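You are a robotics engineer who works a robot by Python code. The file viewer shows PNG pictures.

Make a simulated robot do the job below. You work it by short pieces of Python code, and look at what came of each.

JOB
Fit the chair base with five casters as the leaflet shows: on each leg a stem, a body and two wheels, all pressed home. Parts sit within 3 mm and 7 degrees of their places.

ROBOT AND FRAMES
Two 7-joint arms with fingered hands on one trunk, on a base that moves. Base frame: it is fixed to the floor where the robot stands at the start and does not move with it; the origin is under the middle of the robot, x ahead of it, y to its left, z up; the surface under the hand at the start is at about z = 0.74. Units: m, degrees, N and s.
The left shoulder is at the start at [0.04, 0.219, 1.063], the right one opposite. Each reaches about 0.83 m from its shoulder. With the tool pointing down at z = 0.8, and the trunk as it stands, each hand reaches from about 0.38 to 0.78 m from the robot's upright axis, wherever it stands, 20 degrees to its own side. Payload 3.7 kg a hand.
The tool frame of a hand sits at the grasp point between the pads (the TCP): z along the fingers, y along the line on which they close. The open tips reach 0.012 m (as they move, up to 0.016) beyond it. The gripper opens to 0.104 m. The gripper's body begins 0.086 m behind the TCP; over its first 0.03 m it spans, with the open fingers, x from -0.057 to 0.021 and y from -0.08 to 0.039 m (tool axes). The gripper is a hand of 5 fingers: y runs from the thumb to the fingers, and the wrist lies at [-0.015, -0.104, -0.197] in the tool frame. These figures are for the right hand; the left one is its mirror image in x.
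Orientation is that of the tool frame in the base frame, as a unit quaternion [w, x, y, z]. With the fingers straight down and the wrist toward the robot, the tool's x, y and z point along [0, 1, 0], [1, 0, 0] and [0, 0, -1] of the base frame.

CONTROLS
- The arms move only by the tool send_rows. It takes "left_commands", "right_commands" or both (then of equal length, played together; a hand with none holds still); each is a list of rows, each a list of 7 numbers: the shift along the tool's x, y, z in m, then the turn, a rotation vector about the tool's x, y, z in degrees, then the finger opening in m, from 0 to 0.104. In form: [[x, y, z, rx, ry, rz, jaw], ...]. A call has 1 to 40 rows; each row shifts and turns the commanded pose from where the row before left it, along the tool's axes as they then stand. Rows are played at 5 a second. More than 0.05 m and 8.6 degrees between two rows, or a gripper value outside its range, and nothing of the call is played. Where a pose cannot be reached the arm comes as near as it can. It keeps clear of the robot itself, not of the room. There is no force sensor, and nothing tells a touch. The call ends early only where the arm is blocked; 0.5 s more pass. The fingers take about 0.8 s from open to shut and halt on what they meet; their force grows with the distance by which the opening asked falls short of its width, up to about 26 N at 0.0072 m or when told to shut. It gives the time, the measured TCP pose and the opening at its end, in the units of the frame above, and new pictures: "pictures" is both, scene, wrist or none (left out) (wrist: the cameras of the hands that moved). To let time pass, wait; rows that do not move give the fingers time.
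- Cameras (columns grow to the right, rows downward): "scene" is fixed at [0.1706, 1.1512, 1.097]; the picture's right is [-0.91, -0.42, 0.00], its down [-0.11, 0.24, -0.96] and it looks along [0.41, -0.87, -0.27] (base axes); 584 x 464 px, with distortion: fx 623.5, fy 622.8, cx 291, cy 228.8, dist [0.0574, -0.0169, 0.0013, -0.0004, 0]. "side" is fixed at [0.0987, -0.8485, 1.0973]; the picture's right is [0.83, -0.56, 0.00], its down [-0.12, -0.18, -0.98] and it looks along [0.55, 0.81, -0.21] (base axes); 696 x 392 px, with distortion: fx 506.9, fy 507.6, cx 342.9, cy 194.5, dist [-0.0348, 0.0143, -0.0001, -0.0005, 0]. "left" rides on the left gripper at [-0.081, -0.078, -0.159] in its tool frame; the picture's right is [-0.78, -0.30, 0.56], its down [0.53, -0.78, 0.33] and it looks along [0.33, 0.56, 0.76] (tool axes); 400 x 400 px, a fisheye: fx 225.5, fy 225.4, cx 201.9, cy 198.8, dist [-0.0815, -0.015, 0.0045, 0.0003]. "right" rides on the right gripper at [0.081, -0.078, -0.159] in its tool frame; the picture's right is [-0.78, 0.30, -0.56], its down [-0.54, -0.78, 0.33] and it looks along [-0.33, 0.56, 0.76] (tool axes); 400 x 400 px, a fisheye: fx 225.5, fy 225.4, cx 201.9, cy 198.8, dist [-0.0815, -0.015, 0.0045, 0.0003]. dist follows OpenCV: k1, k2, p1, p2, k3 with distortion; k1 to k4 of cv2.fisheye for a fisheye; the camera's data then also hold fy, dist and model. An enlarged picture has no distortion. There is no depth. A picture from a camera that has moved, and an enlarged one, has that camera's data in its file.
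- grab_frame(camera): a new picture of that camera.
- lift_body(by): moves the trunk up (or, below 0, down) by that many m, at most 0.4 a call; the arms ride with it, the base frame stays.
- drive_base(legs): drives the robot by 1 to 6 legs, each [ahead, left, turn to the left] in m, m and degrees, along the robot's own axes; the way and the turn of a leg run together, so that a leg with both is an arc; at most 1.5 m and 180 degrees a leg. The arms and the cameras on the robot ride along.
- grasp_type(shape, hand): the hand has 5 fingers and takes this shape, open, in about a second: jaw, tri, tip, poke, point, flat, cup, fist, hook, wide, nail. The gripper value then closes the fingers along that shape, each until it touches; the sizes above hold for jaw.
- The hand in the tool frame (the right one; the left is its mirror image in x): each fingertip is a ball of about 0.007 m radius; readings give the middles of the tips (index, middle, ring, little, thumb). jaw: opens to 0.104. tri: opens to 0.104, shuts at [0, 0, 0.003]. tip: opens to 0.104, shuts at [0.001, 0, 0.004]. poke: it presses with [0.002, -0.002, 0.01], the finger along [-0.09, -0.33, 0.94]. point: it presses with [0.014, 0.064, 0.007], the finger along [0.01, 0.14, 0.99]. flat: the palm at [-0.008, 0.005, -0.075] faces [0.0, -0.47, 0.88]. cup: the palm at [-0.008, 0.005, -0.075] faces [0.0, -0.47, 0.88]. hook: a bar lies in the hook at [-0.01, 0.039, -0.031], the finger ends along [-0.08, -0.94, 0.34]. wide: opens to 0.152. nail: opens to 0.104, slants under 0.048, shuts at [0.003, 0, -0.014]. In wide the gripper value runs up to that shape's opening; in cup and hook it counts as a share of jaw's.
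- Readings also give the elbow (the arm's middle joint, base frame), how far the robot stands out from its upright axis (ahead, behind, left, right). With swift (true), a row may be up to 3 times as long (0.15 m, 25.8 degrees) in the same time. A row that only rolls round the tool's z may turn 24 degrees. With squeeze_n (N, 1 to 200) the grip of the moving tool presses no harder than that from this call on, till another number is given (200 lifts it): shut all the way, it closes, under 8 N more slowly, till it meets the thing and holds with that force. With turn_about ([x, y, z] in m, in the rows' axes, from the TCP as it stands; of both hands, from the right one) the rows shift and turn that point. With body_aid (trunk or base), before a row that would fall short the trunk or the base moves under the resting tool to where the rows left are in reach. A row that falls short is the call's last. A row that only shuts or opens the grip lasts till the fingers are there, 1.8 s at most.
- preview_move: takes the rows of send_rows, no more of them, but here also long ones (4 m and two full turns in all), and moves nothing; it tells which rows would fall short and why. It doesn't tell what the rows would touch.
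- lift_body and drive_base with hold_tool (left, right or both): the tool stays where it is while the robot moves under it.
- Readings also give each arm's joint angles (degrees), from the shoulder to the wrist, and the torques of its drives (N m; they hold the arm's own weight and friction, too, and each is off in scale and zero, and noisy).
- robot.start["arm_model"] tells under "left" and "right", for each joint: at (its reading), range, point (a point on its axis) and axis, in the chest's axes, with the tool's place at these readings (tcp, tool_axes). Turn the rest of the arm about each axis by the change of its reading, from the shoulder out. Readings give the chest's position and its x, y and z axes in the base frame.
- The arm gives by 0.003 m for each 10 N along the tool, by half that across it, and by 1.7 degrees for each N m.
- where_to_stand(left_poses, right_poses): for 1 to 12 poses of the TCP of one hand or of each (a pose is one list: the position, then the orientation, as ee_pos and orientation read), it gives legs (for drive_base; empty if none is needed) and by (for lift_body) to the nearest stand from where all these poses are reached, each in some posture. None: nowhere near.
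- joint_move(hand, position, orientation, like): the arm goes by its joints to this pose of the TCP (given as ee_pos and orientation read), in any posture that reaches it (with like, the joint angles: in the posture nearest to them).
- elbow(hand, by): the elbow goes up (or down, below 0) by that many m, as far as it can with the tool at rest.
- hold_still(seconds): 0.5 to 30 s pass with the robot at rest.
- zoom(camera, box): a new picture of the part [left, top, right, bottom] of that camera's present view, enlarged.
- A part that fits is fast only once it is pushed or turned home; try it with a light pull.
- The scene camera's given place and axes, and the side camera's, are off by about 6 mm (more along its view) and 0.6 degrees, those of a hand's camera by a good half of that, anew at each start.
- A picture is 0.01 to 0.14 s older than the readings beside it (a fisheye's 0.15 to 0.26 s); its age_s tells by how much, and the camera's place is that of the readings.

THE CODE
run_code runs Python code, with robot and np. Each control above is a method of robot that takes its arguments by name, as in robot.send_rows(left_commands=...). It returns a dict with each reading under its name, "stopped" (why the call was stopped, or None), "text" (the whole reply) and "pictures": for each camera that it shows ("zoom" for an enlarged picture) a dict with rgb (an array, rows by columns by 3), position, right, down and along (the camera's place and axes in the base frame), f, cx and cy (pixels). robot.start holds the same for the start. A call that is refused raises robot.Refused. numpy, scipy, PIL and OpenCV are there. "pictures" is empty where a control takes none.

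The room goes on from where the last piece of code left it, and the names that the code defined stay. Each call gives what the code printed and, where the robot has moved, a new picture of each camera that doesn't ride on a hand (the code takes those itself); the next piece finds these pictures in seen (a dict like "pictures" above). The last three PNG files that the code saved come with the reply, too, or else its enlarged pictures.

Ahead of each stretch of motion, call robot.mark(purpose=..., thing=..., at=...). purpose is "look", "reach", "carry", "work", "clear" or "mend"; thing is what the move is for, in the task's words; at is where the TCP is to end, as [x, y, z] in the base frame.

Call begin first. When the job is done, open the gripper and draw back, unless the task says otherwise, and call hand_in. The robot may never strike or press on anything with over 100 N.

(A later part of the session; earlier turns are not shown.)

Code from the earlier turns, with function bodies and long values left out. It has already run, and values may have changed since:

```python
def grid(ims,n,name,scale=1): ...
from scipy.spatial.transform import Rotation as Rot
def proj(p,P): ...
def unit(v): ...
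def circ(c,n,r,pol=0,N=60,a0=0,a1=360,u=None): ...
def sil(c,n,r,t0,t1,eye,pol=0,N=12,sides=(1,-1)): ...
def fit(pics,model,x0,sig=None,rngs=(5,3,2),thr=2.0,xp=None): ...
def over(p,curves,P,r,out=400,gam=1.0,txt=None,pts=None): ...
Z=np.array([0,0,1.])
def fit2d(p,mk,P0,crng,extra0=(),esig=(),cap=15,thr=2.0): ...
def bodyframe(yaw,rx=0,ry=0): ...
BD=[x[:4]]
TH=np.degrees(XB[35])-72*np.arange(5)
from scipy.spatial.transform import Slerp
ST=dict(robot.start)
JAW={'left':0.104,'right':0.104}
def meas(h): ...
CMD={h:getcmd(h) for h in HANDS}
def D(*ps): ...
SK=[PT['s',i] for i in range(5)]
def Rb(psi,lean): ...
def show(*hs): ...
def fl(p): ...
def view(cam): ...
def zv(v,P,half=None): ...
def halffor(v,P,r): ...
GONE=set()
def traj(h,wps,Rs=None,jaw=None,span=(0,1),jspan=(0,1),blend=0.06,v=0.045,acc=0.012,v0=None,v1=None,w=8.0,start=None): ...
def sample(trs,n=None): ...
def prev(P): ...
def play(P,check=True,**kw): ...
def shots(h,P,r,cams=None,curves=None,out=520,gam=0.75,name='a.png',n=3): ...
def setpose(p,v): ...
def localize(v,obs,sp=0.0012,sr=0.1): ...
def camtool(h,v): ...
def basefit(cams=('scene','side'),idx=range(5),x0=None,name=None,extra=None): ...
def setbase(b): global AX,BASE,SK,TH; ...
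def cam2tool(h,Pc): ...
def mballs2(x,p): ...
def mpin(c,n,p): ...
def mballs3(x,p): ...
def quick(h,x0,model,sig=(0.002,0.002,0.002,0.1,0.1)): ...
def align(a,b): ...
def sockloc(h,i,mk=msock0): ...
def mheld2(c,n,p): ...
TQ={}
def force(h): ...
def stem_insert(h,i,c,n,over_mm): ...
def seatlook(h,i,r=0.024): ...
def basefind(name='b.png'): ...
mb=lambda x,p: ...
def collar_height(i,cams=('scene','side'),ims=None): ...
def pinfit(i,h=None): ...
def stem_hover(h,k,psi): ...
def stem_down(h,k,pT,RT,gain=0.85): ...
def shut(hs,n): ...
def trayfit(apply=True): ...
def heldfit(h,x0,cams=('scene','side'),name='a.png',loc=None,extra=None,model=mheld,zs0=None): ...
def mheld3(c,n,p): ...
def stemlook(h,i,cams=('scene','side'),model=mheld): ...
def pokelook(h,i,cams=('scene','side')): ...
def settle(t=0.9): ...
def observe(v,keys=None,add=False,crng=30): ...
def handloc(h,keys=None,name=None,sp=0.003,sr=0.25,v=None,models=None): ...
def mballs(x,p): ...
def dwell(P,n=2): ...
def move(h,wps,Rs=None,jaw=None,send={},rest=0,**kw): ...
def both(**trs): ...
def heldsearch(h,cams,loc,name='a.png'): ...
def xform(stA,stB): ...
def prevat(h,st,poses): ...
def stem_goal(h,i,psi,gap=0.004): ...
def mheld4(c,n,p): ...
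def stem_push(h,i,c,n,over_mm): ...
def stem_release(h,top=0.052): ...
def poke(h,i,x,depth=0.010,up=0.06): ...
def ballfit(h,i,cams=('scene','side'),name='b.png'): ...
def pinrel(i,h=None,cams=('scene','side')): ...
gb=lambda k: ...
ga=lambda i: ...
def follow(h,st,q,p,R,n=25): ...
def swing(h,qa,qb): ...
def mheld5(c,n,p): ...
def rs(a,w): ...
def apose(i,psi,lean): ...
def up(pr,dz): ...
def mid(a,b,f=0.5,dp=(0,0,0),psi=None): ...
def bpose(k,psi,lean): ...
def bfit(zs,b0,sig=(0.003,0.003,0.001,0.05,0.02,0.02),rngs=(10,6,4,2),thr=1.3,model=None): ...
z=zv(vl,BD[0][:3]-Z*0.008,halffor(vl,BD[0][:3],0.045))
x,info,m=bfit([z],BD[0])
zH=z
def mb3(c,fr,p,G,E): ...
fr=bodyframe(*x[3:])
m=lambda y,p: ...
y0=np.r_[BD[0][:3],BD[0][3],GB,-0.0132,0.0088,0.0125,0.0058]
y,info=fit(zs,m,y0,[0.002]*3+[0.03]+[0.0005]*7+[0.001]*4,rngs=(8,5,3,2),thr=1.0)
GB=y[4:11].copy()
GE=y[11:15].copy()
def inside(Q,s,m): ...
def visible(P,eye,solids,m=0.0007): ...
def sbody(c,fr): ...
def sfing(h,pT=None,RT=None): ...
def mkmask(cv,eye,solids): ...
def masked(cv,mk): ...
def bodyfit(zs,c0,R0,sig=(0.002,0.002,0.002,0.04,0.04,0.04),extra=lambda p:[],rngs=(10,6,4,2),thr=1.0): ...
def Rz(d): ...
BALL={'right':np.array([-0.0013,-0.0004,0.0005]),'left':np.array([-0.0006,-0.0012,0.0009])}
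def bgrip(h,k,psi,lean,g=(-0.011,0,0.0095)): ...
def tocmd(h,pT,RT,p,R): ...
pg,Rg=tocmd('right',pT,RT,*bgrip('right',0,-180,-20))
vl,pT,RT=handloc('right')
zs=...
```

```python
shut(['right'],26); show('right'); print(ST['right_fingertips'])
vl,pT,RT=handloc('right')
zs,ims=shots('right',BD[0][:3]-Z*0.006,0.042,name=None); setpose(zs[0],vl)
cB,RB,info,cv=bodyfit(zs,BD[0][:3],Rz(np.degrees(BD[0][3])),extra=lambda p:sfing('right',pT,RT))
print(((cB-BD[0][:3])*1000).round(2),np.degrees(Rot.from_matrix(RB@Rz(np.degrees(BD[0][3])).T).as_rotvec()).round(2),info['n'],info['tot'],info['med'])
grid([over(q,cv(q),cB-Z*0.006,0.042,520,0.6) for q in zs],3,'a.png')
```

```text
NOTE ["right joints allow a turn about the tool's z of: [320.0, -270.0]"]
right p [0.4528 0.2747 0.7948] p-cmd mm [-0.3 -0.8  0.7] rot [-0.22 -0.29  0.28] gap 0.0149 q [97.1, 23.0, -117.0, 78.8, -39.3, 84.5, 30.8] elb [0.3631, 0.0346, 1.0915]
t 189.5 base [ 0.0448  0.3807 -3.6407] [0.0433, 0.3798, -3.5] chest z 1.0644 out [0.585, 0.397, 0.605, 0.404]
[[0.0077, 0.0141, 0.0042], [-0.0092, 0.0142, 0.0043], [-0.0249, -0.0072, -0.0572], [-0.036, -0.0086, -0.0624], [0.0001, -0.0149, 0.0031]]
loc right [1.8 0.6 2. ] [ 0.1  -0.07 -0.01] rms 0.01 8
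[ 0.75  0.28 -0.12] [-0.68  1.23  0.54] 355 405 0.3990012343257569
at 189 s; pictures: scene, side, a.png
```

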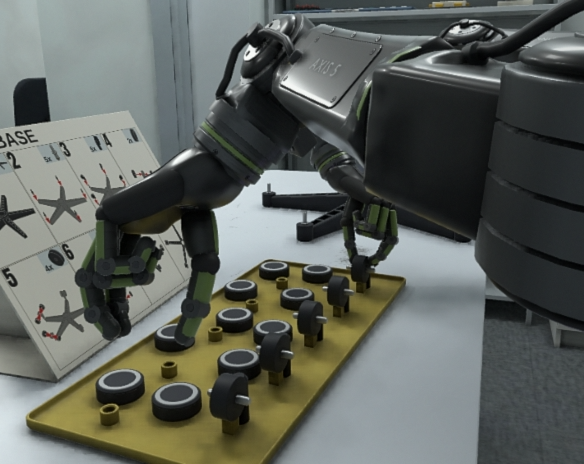

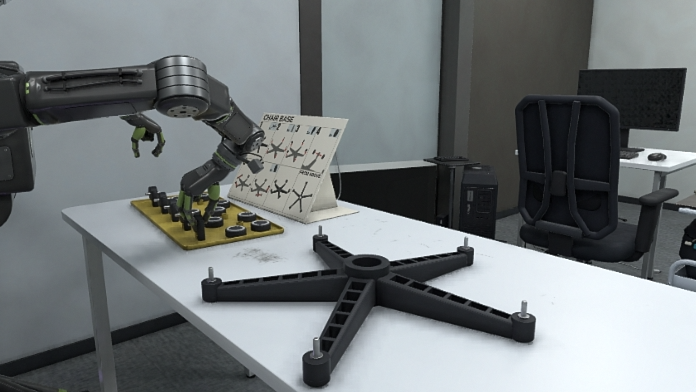

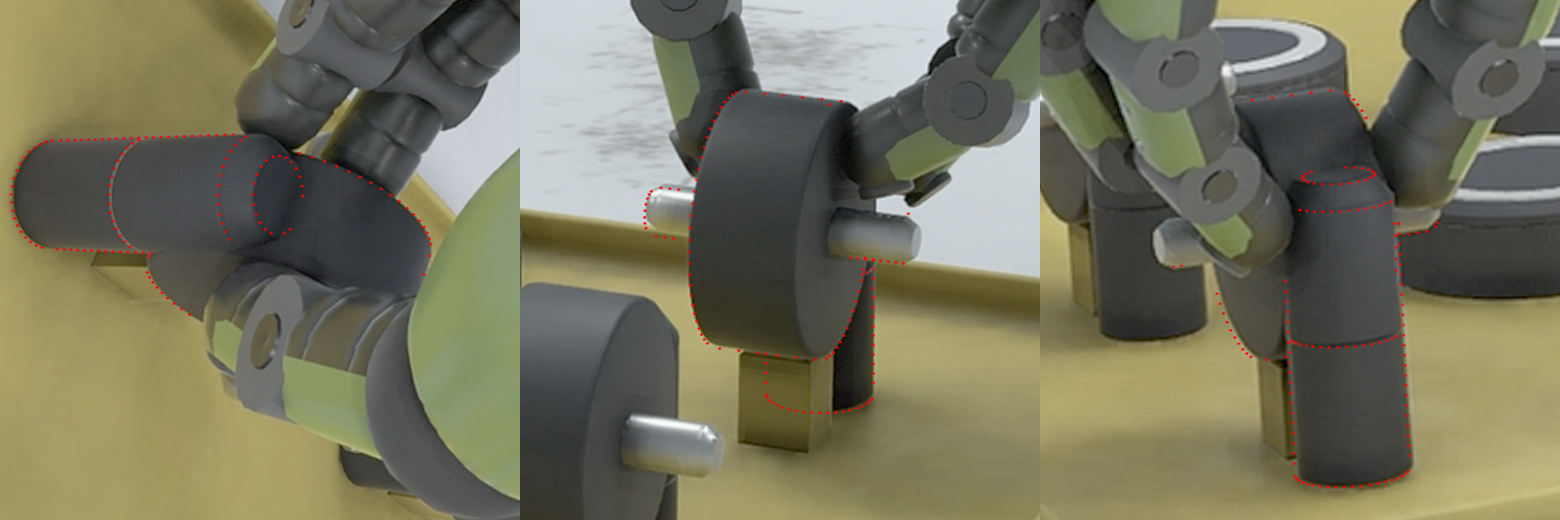

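```python
HB={}
HB['right']=(RT.T@(cB-pT),RT.T@RB); GONE.add(('b',0))
PINH=0.0243
def btarget(i,hgt):
    """body pose with the tube's mouth hgt above the socket top"""
    R=Rz(TH[i]); return SK[i]+GB[3]*R[:,0]+Z*(GB[5]+hgt),R
def toolfor(h,c,R): hc,hR=HB[h]; Rt=R@hR.T; return c-Rt@hc,Rt
def bcarry(h,i,pT,RT,vias=(),Rv=(),lift=0.085,hov=0.008,dry=False):
    ph,Rh=tocmd(h,pT,RT,*toolfor(h,*btarget(i,PINH+hov))); p0=CMD[h][0]
    P=dwell(sample({h:traj(h,[p0+Z*lift]+list(vias)+[ph+Z*0.028,ph],list(Rv)+[Rh],span=(0.08,0.93),blend=0.045)}))
    if dry: return P
    robot.mark(purpose='carry',thing='body',at=fl(ph)); play(P); show(h)
P=bcarry('right',4,pT,RT,dry=True); print(len(P['right']),prev(P)); print(np.array([p for p,_,_ in P['right']]).round(3))
```

```text
25 ['every row is in reach']
[[ 0.453  0.276  0.806]
 [ 0.453  0.276  0.828]
 [ 0.452  0.269  0.861]
 [ 0.448  0.233  0.879]
 [ 0.444  0.19   0.88 ]
 [ 0.439  0.15   0.88 ]
 [ 0.435  0.115  0.88 ]
 [ 0.432  0.082  0.88 ]
 [ 0.428  0.05   0.881]
 [ 0.425  0.02   0.881]
 [ 0.421 -0.01   0.881]
 [ 0.418 -0.04   0.881]
 [ 0.415 -0.07   0.882]
 [ 0.411 -0.101  0.882]
 [ 0.408 -0.132  0.882]
 [ 0.404 -0.165  0.882]
 [ 0.4   -0.2    0.883]
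 [ 0.396 -0.239  0.883]
 [ 0.391 -0.282  0.883]
 [ 0.387 -0.325  0.883]
 [ 0.383 -0.357  0.88 ]
 [ 0.381 -0.372  0.866]
 [ 0.381 -0.373  0.856]
 [ 0.381 -0.373  0.856]
 [ 0.381 -0.373  0.856]]
at 189 s; pictures: scene, side
```

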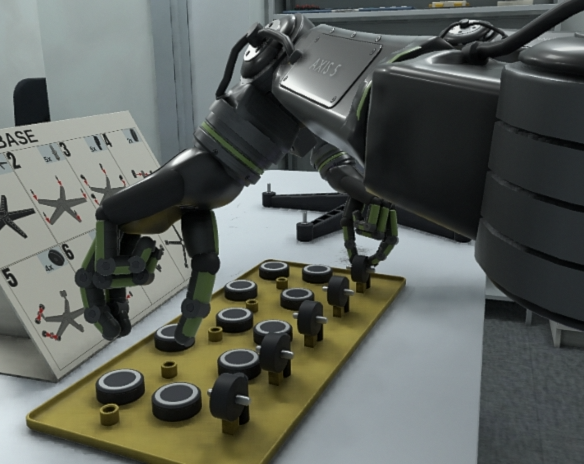

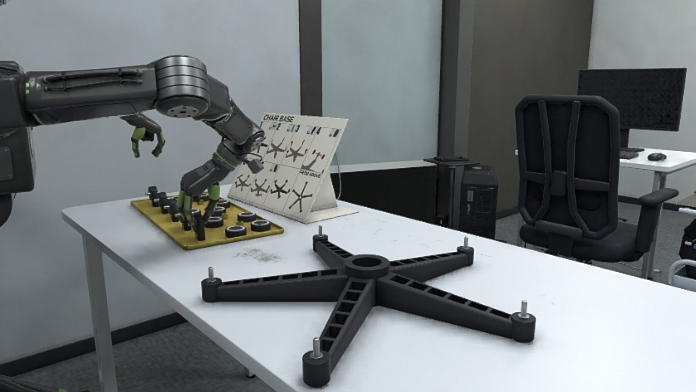

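```python
bcarry('right',4,pT,RT)
def spin(i): return [('cyl',SK[i],Z,0.004,0,PINH),('cyl',SK[i],Z,0.008,0,0.0024),('cyl',SK[i],Z,0.0168,-0.035,0)]
def msk(c,p):
    e=p['position']
    return [circ(c,Z,0.0168,0,60),sil(c,Z,0.0168,-0.025,-0.003,e,1,8),circ(c+Z*0.0023,Z,0.0079,0,30),sil(c,Z,0.004,0.005,0.021,e,0,10)]
def bodylook(h,i,cams=('scene','side'),name='a.png',rngs=(14,10,6,4,2),cen=0.035,r=0.05):
    v=view(h); S_=SK[i]; p_,R_=camtool(h,v); hc,hR=HB[h]
    z=zv(v,S_+Z*cen,halffor(v,S_+Z*cen,r+0.004))
    sol=sbody(p_+R_@hc,(R_@hR).T)+sfing(h,p_,R_)+spin(i)
    mk=mkmask(msk(S_,z),z['position'],sol)
    P,e,info,cv_=fit2d(z,lambda c,p:masked(msk(c,p),mk),S_,30,cap=7,thr=1.2); print('socket in hand cam',((P-S_)*1000).round(1),info['n'],info['tot'],round(info['med'],2))
    vl,n,rms=localize(v,[(z,('s',i),proj(z,P)[0])]); setpose(z,vl); pT,RT=camtool(h,vl)
    zs=[z]+shots(h,S_+Z*cen,r,cams=cams,name=None)[0]
    c,R,info,cv=bodyfit(zs,pT+RT@hc,RT@hR,sig=(0.002,0.002,0.002,0.05,0.05,0.05),extra=lambda p:sfing(h,pT,RT)+spin(i),rngs=rngs)
    mouth=c-GB[3]*R[:,0]-GB[5]*R[:,2]; rv=np.degrees(Rot.from_matrix(R@Rz(TH[i]).T).as_rotvec())
    nc,nR=RT.T@(c-pT),RT.T@R
    print('mouth-socket mm',((mouth-S_)*1000).round(2),'rot',rv.round(2),'n',info['n'],info['tot'],round(info['med'],2),'| in-hand change',((nc-hc)*1000).round(1),np.degrees(Rot.from_matrix(nR@hR.T).as_rotvec()).round(1))
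    grid([over(q,cv(q)+masked(msk(S_,q),mkmask(msk(S_,q),q['position'],sbody(c,R.T)+spin(i))),S_+Z*cen,r,780 if len(zs)<3 else 520,0.6) for q in zs],3 if len(zs)>2 else 2,name)
    return dict(c=c,R=R,pT=pT,RT=RT,mouth=mouth,HB=(nc,nR),zs=zs)
o=bodylook('right',4,cams=('side',))
```

```text
NOTE ["right joints allow a turn about the tool's z of: [90.0, -20.0]"]
right p [ 0.3816 -0.3729  0.8553] p-cmd mm [ 0.4 -0.2 -0.4] rot [ 0.17 -0.21 -0.26] gap 0.0123 q [117.7, 86.5, -122.7, 74.3, -124.5, 67.6, -143.8] elb [0.0866, -0.158, 1.0724]
t 195.2 base [ 0.0432  0.378  -3.6407] [0.0433, 0.3798, -3.5] chest z 1.0634 out [0.454, 0.399, 0.602, 0.775]
socket in hand cam [ 3.2  1.3 -2.2] 110 118 0.24
mouth-socket mm [-1.45 -2.23 33.07] rot [ 1.79  2.39 -2.43] n 217 257 0.34 | in-hand change [-0.   0.9 -1.9] [ 3.6 -0.5  0.9]
at 195 s; pictures: scene, side, a.png
```

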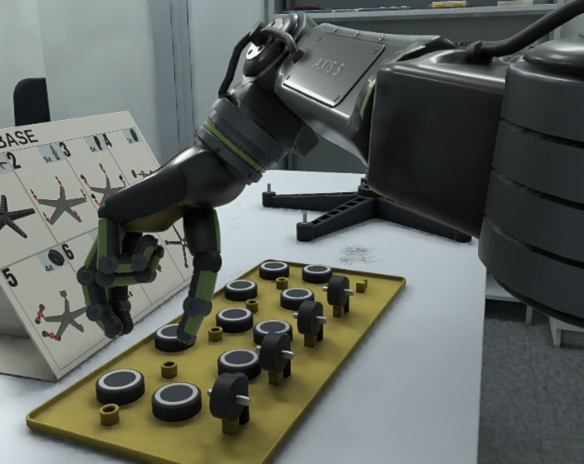

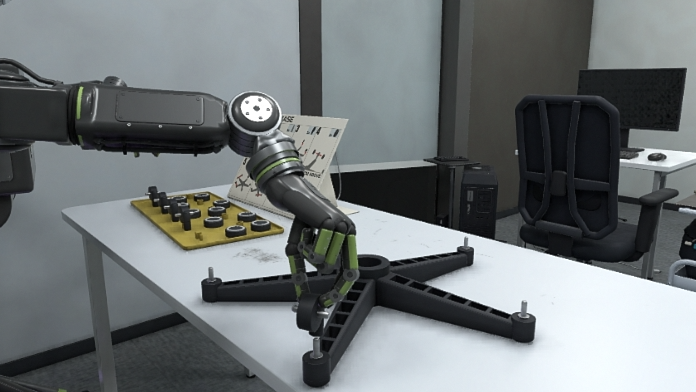

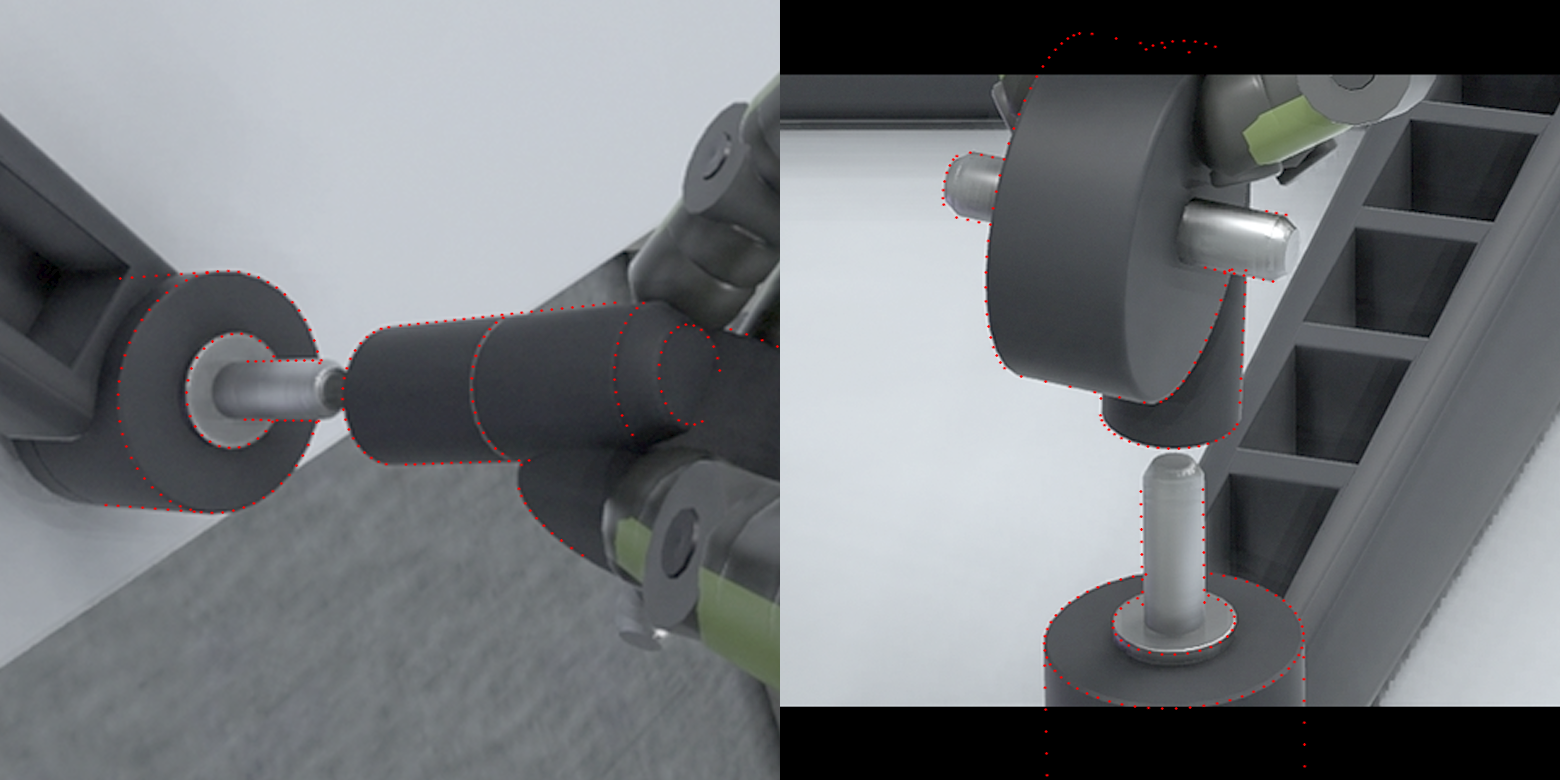

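```python
def balign(h,i,o,hgt,rest=2,off=(0,0,0)):
    HB[h]=o['HB']; c,R=btarget(i,hgt); ph,Rh=tocmd(h,o['pT'],o['RT'],*toolfor(h,c+np.array(off),R)); p0,R0=CMD[h]
    robot.mark(purpose='carry',thing='body',at=fl(ph))
    sl=Slerp([0,1],Rot.from_matrix([R0,Rh])); d=ph-p0
    play(dwell({h:[(p0+d*[a,a,b],sl(a).as_matrix(),JAW[h]) for a,b in ((0.6,0.35),(1,0.75),(1,1))]},rest)); show(h)
balign('right',4,o,PINH+0.001)
o=bodylook('right',4,cams=('side',),cen=0.03,r=0.045)
```

```text
NOTE ["right joints allow a turn about the tool's z of: [100.0, -20.0]"]
right p [ 0.3817 -0.3689  0.8472] p-cmd mm [ 0.7  0.4 -0.7] rot [ 0.02  0.02 -0.07] gap 0.0123 q [117.1, 89.4, -122.7, 78.8, -128.4, 64.4, -141.5] elb [0.0722, -0.1612, 1.0615]
t 196.3 base [ 0.0432  0.3779 -3.6407] [0.0433, 0.3798, -3.5] chest z 1.0634 out [0.454, 0.399, 0.602, 0.769]
socket in hand cam [ 1.3 -0.1 -0. ] 93 108 0.28
mouth-socket mm [ 2.16  0.88 24.35] rot [-0.47  0.09  0.13] n 212 260 0.38 | in-hand change [ 0.2 -0.3 -0.8] [-0.2 -0.3 -0.2]
at 196 s; pictures: scene, side, a.png
```

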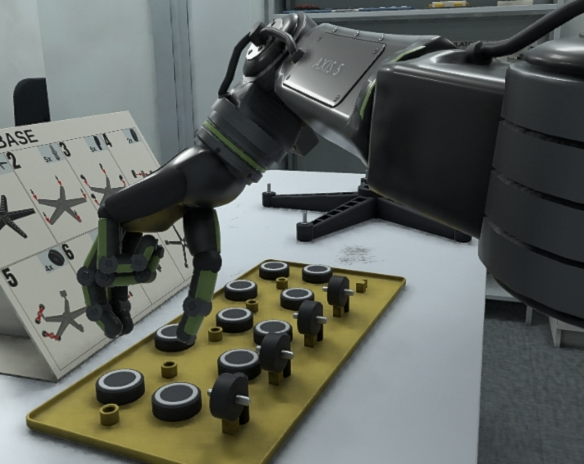

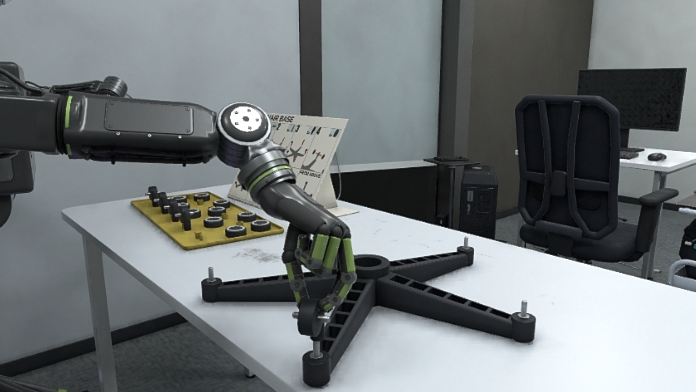

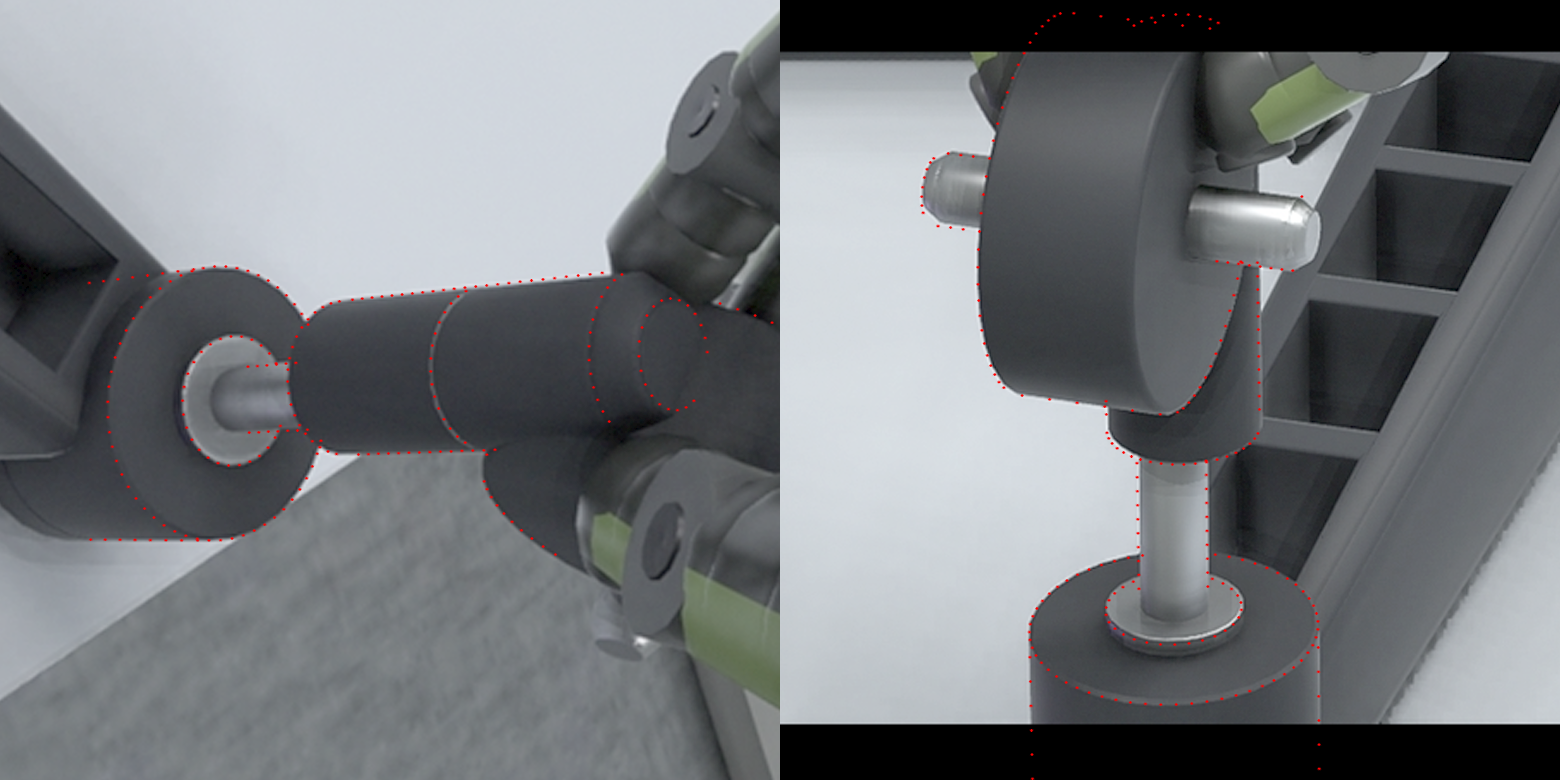

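```python
def benter(h,i,o,hs,rest=2,off=(0,0,0),purpose='work'):
    HB[h]=o['HB']; c,R=btarget(i,0); ph,Rh=tocmd(h,o['pT'],o['RT'],*toolfor(h,c+np.array(off),R)); TQ[h]=np.array(ST[h+'_joint torques'])
    robot.mark(purpose=purpose,thing='body',at=fl(ph+Z*max(hs[-1],0.0024)))
    play(dwell({h:[(ph+Z*z,Rh,JAW[h]) for z in hs]},rest)); show(h); print('force',force(h)); return ph,Rh
ph,Rh=benter('right',4,o,[0.0245,0.0235,0.021,0.0175])
o=bodylook('right',4,cams=('side',),cen=0.03,r=0.045)
```

```text
NOTE ["right joints allow a turn about the tool's z of: [100.0, -20.0]"]
right p [ 0.3776 -0.3693  0.8415] p-cmd mm [-1.2  1.2  0.5] rot [ 0.23 -0.37  0.11] gap 0.0123 q [116.4, 89.9, -122.8, 78.4, -127.7, 63.1, -141.6] elb [0.0716, -0.1591, 1.0632]
t 197.6 base [ 0.0432  0.378  -3.6349] [0.0433, 0.3798, -3.5] chest z 1.0634 out [0.454, 0.399, 0.602, 0.771]
force [ 3.3 -2.  -1.8]
socket in hand cam [ 0.8  0.7 -1. ] 82 92 0.19
mouth-socket mm [ 0.24  0.52 17.55] rot [ 0.72 -1.28 -0.17] n 240 259 0.33 | in-hand change [ 0.2 -0.1  0.3] [-0.2  1.2  0.5]
at 198 s; pictures: scene, side, a.png
```

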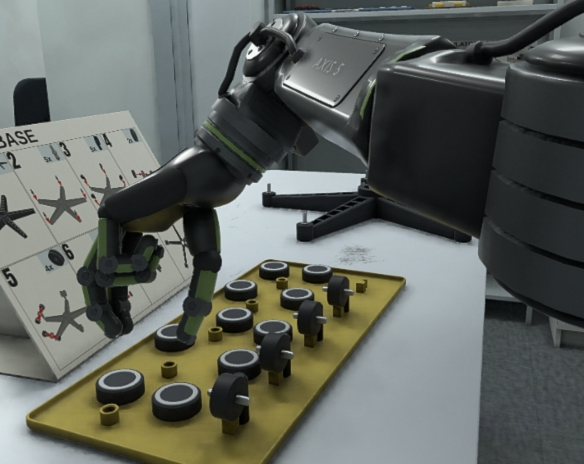

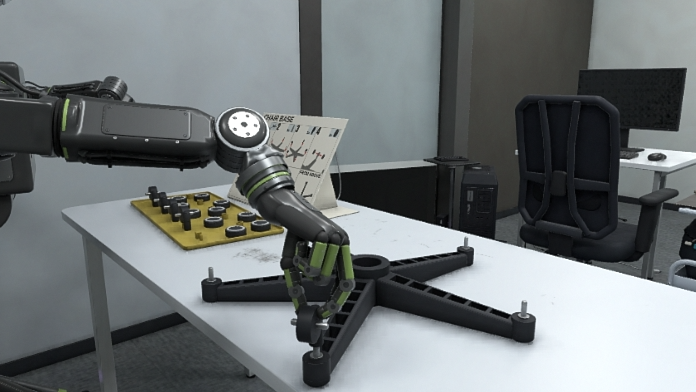

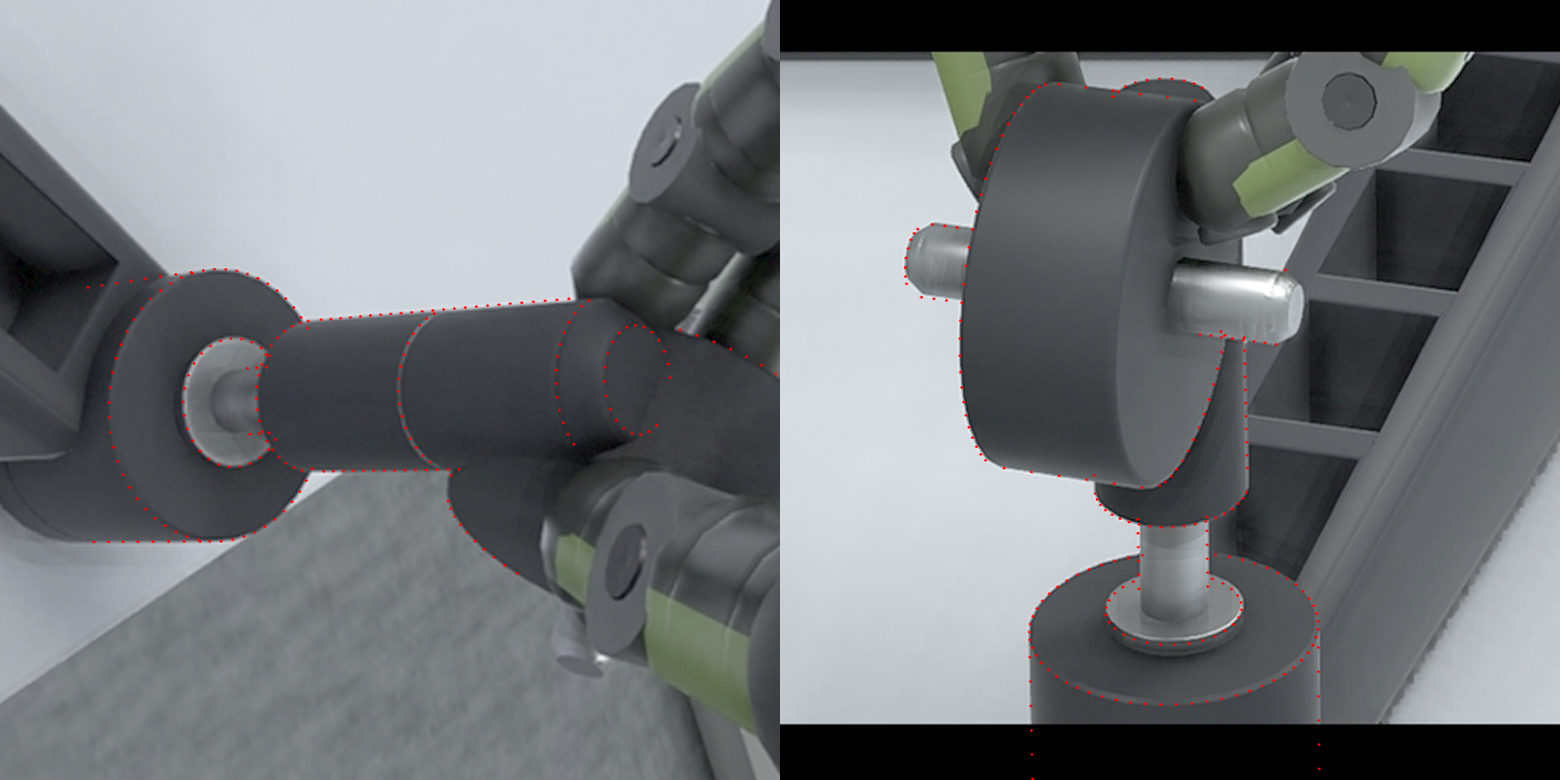

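```python
def bpress(h,ph,Rh,hs,rest=2):
    robot.mark(purpose='work',thing='body',at=fl(ph+Z*0.0024))
    play(dwell({h:[(ph+Z*z,Rh,JAW[h]) for z in hs]},rest)); show(h); print('force',force(h),ST[h+'_fingertips'])
ph=ph+[0.0004,-0.0005,0]
bpress('right',ph,Rh,[0.013,0.009,0.005,0.001,-0.002,-0.005],1)
HB['right']=o['HB']; o=bodylook('right',4,cams=('side',),cen=0.025,r=0.045)
```

```text
NOTE ["right joints allow a turn about the tool's z of: [100.0, -20.0]"]
right p [ 0.3793 -0.3703  0.8261] p-cmd mm [0.1 0.7 7.6] rot [-0.09 -0.52  0.02] gap 0.0125 q [113.7, 89.0, -124.1, 77.6, -127.9, 60.0, -138.9] elb [0.0731, -0.1597, 1.0623]
t 199.1 base [ 0.042   0.3795 -3.6521] [0.0433, 0.3798, -3.6] chest z 1.0643 out [0.453, 0.399, 0.604, 0.769]
force [ 4.  -3.2 11.5] [[0.0076, 0.0129, 0.0041], [-0.0079, 0.0138, 0.0026], [-0.0254, -0.0041, -0.0656], [-0.0373, -0.0048, -0.0711], [-0.0011, -0.0129, 0.0015]]
socket in hand cam [ 1.5  0.2 -0.4] 56 76 0.1
mouth-socket mm [-0.08 -0.35  2.99] rot [-0.83  0.09  1.26] n 241 258 0.34 | in-hand change [-1.3  0.1 -0. ] [-0.4 -1.9 -1.5]
at 199 s; pictures: scene, side, a.png
```

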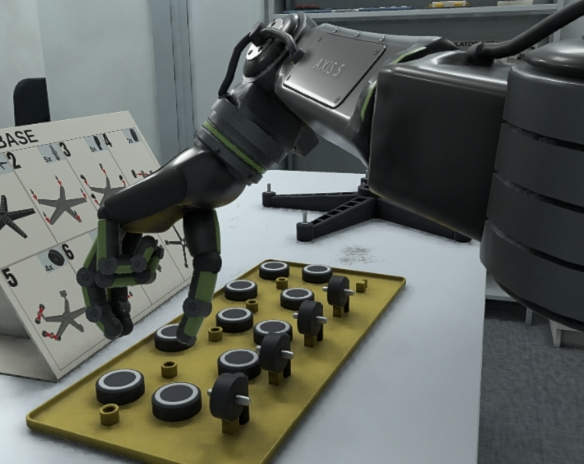

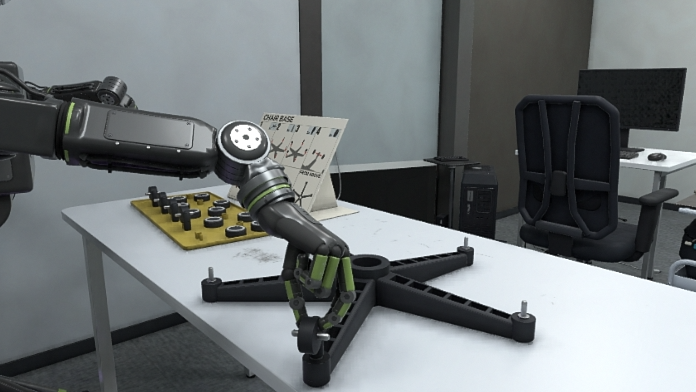

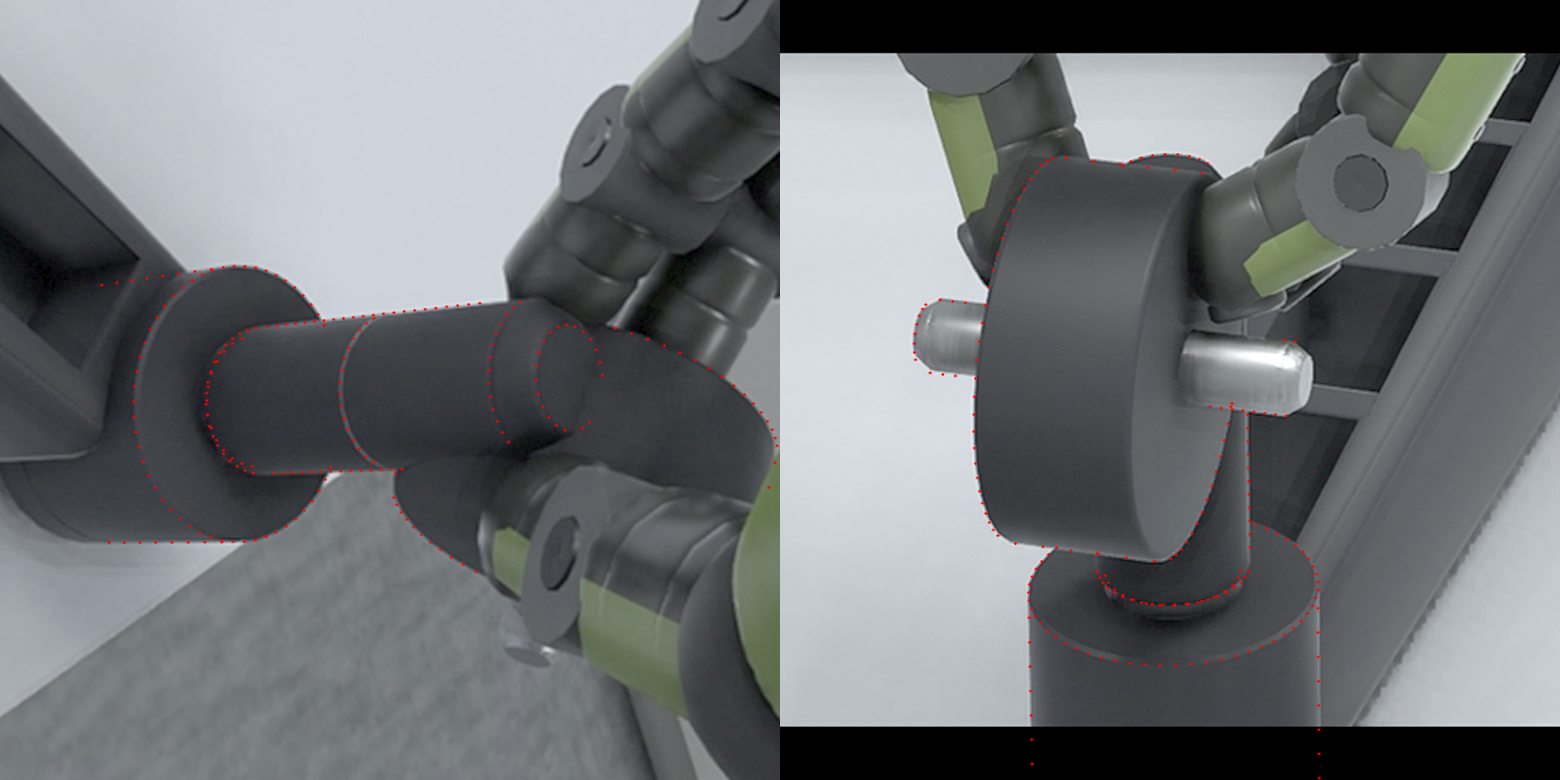

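```python
bpress('right',ph,Rh,[-0.008,-0.011,-0.013],1)
HB['right']=o['HB']; o=bodylook('right',4,cams=('side',),cen=0.025,r=0.045)
```

```text
NOTE ["right joints allow a turn about the tool's z of: [90.0, -20.0]"]
right p [ 0.3827 -0.3696  0.8229] p-cmd mm [ 3.5  1.4 12.4] rot [-0.53 -0.69 -0.02] gap 0.0134 q [113.0, 88.6, -124.2, 77.4, -128.1, 59.2, -138.0] elb [0.074, -0.1606, 1.0641]
t 200.1 base [ 0.0414  0.381  -3.6464] [0.0433, 0.3798, -3.5] chest z 1.0637 out [0.452, 0.4, 0.606, 0.771]
force [ 0.1 -1.2 26.6] [[0.0065, 0.0127, 0.0027], [-0.0102, 0.0131, 0.0028], [-0.0254, -0.0041, -0.0656], [-0.0373, -0.0048, -0.0711], [-0.0029, -0.0129, 0.0015]]
socket in hand cam [ 1.3  0.4 -0.7] 58 73 0.11
mouth-socket mm [-0.19 -0.17  2.86] rot [-0.85 -0.17  1.89] n 230 257 0.35 | in-hand change [-2.  -0.1 -1.4] [-0.   0.2 -0.7]
at 200 s; pictures: scene, side, a.png
```

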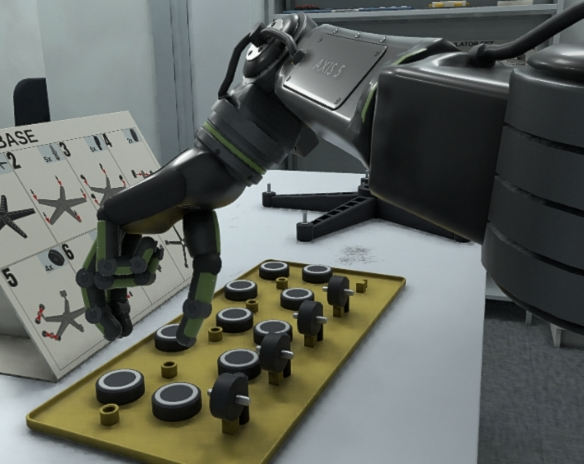

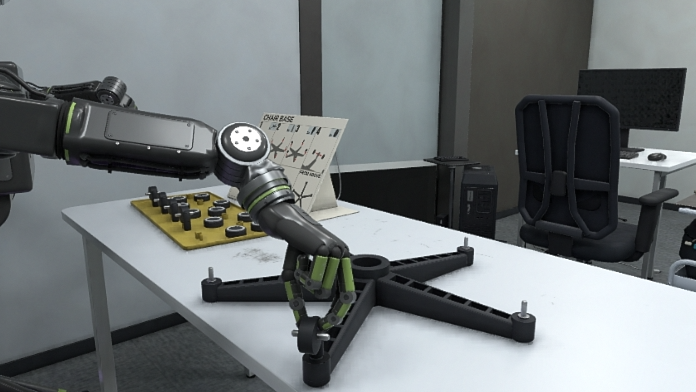

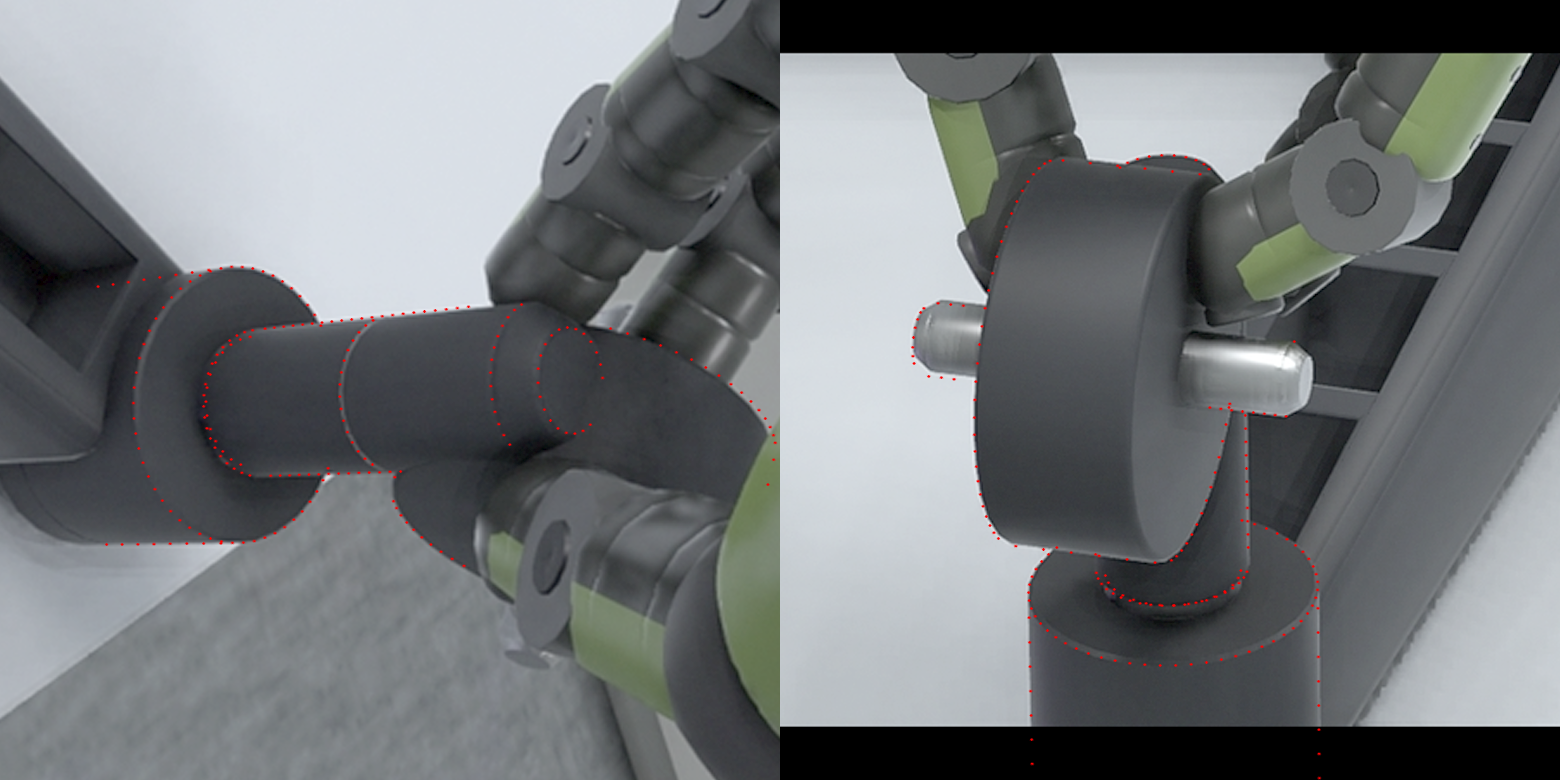

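```python
bpress('right',ph,Rh,[-0.007,-0.001,0.003,0.005],2)
HB['right']=o['HB']; o=bodylook('right',4,cams=('side',),cen=0.025,r=0.045)
```

```text
NOTE ["right joints allow a turn about the tool's z of: [100.0, -20.0]"]
right p [ 0.3808 -0.3716  0.8266] p-cmd mm [ 1.6 -0.6 -1.9] rot [ 0.26 -0.12  0.07] gap 0.0128 q [113.5, 89.4, -122.9, 78.0, -127.7, 60.9, -139.7] elb [0.0716, -0.1612, 1.0606]
t 201.4 base [ 0.0435  0.3769 -3.6235] [0.0433, 0.3798, -3.5] chest z 1.0641 out [0.454, 0.398, 0.602, 0.772]
force [ 6.5 -0.3 -7.4] [[0.0084, 0.0132, 0.004], [-0.0097, 0.0137, 0.002], [-0.0254, -0.0041, -0.0656], [-0.0373, -0.0048, -0.0711], [-0.0012, -0.0135, 0.0019]]
socket in hand cam [ 1.5 -0.5  0.6] 68 83 0.14
mouth-socket mm [-0.13 -0.33  2.98] rot [-0.46 -0.18  1.26] n 240 258 0.34 | in-hand change [1.8 0.3 1.7] [-0.4  0.1  0.9]
at 201 s; pictures: scene, side, a.png
```

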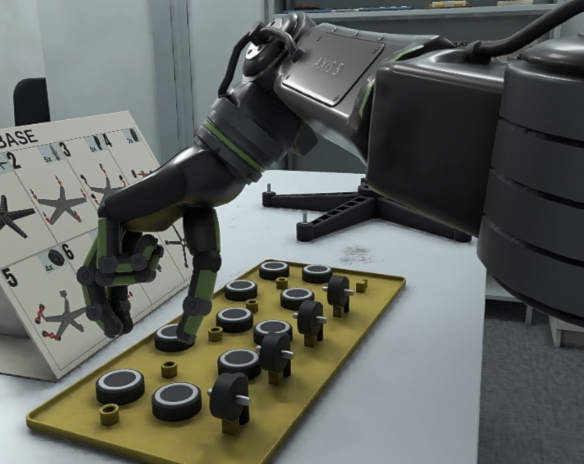

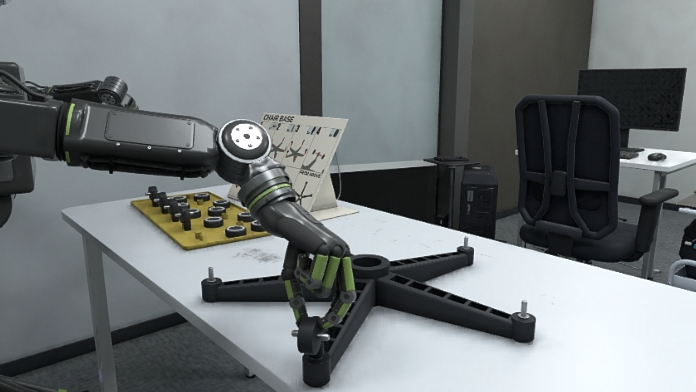

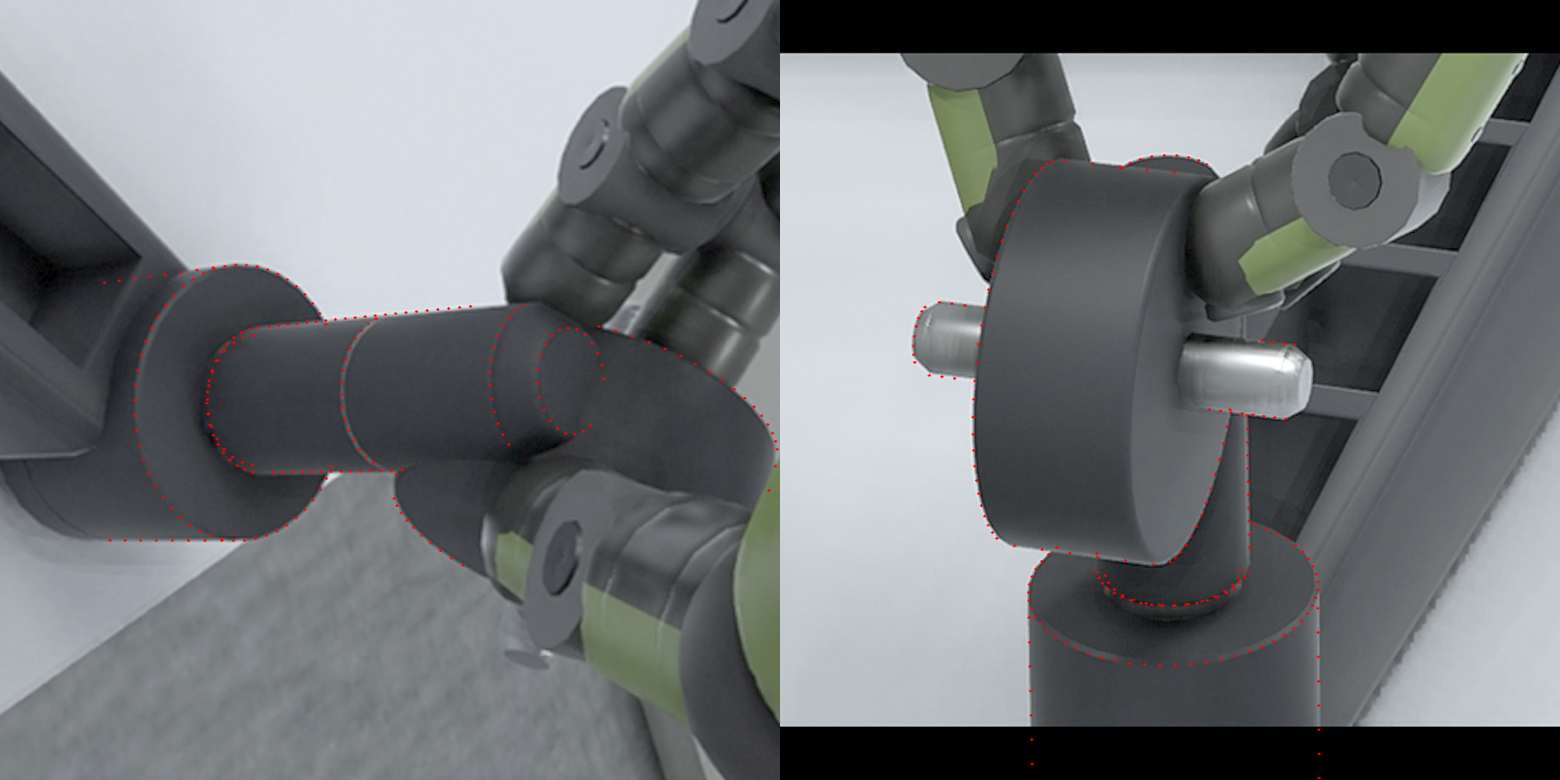

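```python
def brelease_to(h,k,psi,lean,Rv=(),vias=(),dry=False,hov=0.04):
    p0,R0=CMD[h]; pg,Rg=bgrip(h,k,psi,lean)
    A=[(p0-Z*0.001,R0,0.022),(p0,R0,0.036)]
    tr=traj(h,[p0+Z*0.055]+list(vias)+[pg+Z*(hov+0.03),pg+Z*hov],list(Rv)+[Rg],0.04,span=(0.07,0.93),blend=0.04,start=(p0,R0,0.036))
    B=sample({h:tr})[h]
    if dry: return {h:A+B}
    robot.mark(purpose='clear',thing='body',at=fl(p0+Z*0.05)); play({h:A})
    robot.mark(purpose='reach',thing='body',at=fl(pg)); play(dwell({h:B},2)); show(h)
P=brelease_to('right',1,-180,-20,dry=True); print(len(P['right']),prev(P))
brelease_to('right',1,-180,-20)
BF={}
def bcheck(i,cams=('scene','side'),name=None,r=0.04):
    c,R=btarget(i,0.0029); zs=shots(None,c-Z*0.01,r,cams=cams,name=None)[0]
    c,R,info,cv=bodyfit(zs,c,R,sig=(0.001,0.001,0.002,0.01,0.01,0.08),extra=lambda p:spin(i))
    mouth=c-GB[3]*R[:,0]-GB[5]*R[:,2]; BF[i]=(c,R)
    print('body','ABCDE'[i],'mouth-socket',((mouth-SK[i])*1000).round(2),'rot',np.degrees(Rot.from_matrix(R@Rz(TH[i]).T).as_rotvec()).round(2),info['n'],info['tot'],round(info['med'],2))
    return [over(q,cv(q),c-Z*0.01,r,400,0.6,txt='ABCDE'[i]) for q in zs]
b=basefit(cams=('side',)); grid(bcheck(4,('side',)),1,'b.png')
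def pickloc(h,k):
    vl,pT,RT=handloc(h); z=zv(vl,BD[k][:3]-Z*0.008,halffor(vl,BD[k][:3],0.045)); setpose(z,vl)
    R0=Rz(np.degrees(BD[k][3])); c,R,info,cv=bodyfit([z],BD[k][:3],R0,sig=(0.002,0.002,0.0003,0.003,0.003,0.03),extra=lambda p:sfing(h,pT,RT))
    print('body',k,((c-BD[k][:3])*1000).round(2),np.degrees(Rot.from_matrix(R@R0.T).as_rotvec()).round(2),info['n'],info['tot'],round(info['med'],2))
    grid([over(z,cv(z),c-Z*0.008,0.045,500,0.6)],1,'a.png'); return pT,RT,c,R
pT,RT,c,R=pickloc('right',1)
```

```text
26 ['every row is in reach']
NOTE ["right joints allow a turn about the tool's z of: [100.0, -20.0]"]
NOTE ["right joints allow a turn about the tool's z of: [310.0, -320.0]"]
right p [0.4507 0.3762 0.8336] p-cmd mm [-0.9 -0.7 -0.7] rot [-0.05  0.14  0.02] gap 0.0397 q [100.9, 9.2, -116.1, 73.2, -30.9, 82.9, 37.4] elb [0.3765, 0.1024, 1.1161]
t 209.3 base [ 0.0441  0.3791 -3.6407] [0.0433, 0.3798, -3.5] chest z 1.0651 out [0.578, 0.397, 0.605, 0.326]
base moved mm/deg [-0.16 -0.22] -0.009 n 332 380 0.31
body E mouth-socket [ 0.07 -0.02  2.85] rot [-0.22 -0.2   1.  ] 143 153 0.24
loc right [4.4 3.8 1.4] [-0.03 -0.08  0.01] rms 0.03 8
body 1 [0.2  0.61 0.05] [-0.14  0.03 -0.02] 174 190 0.34
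at 209 s; pictures: scene, side, b.png, a.png
```

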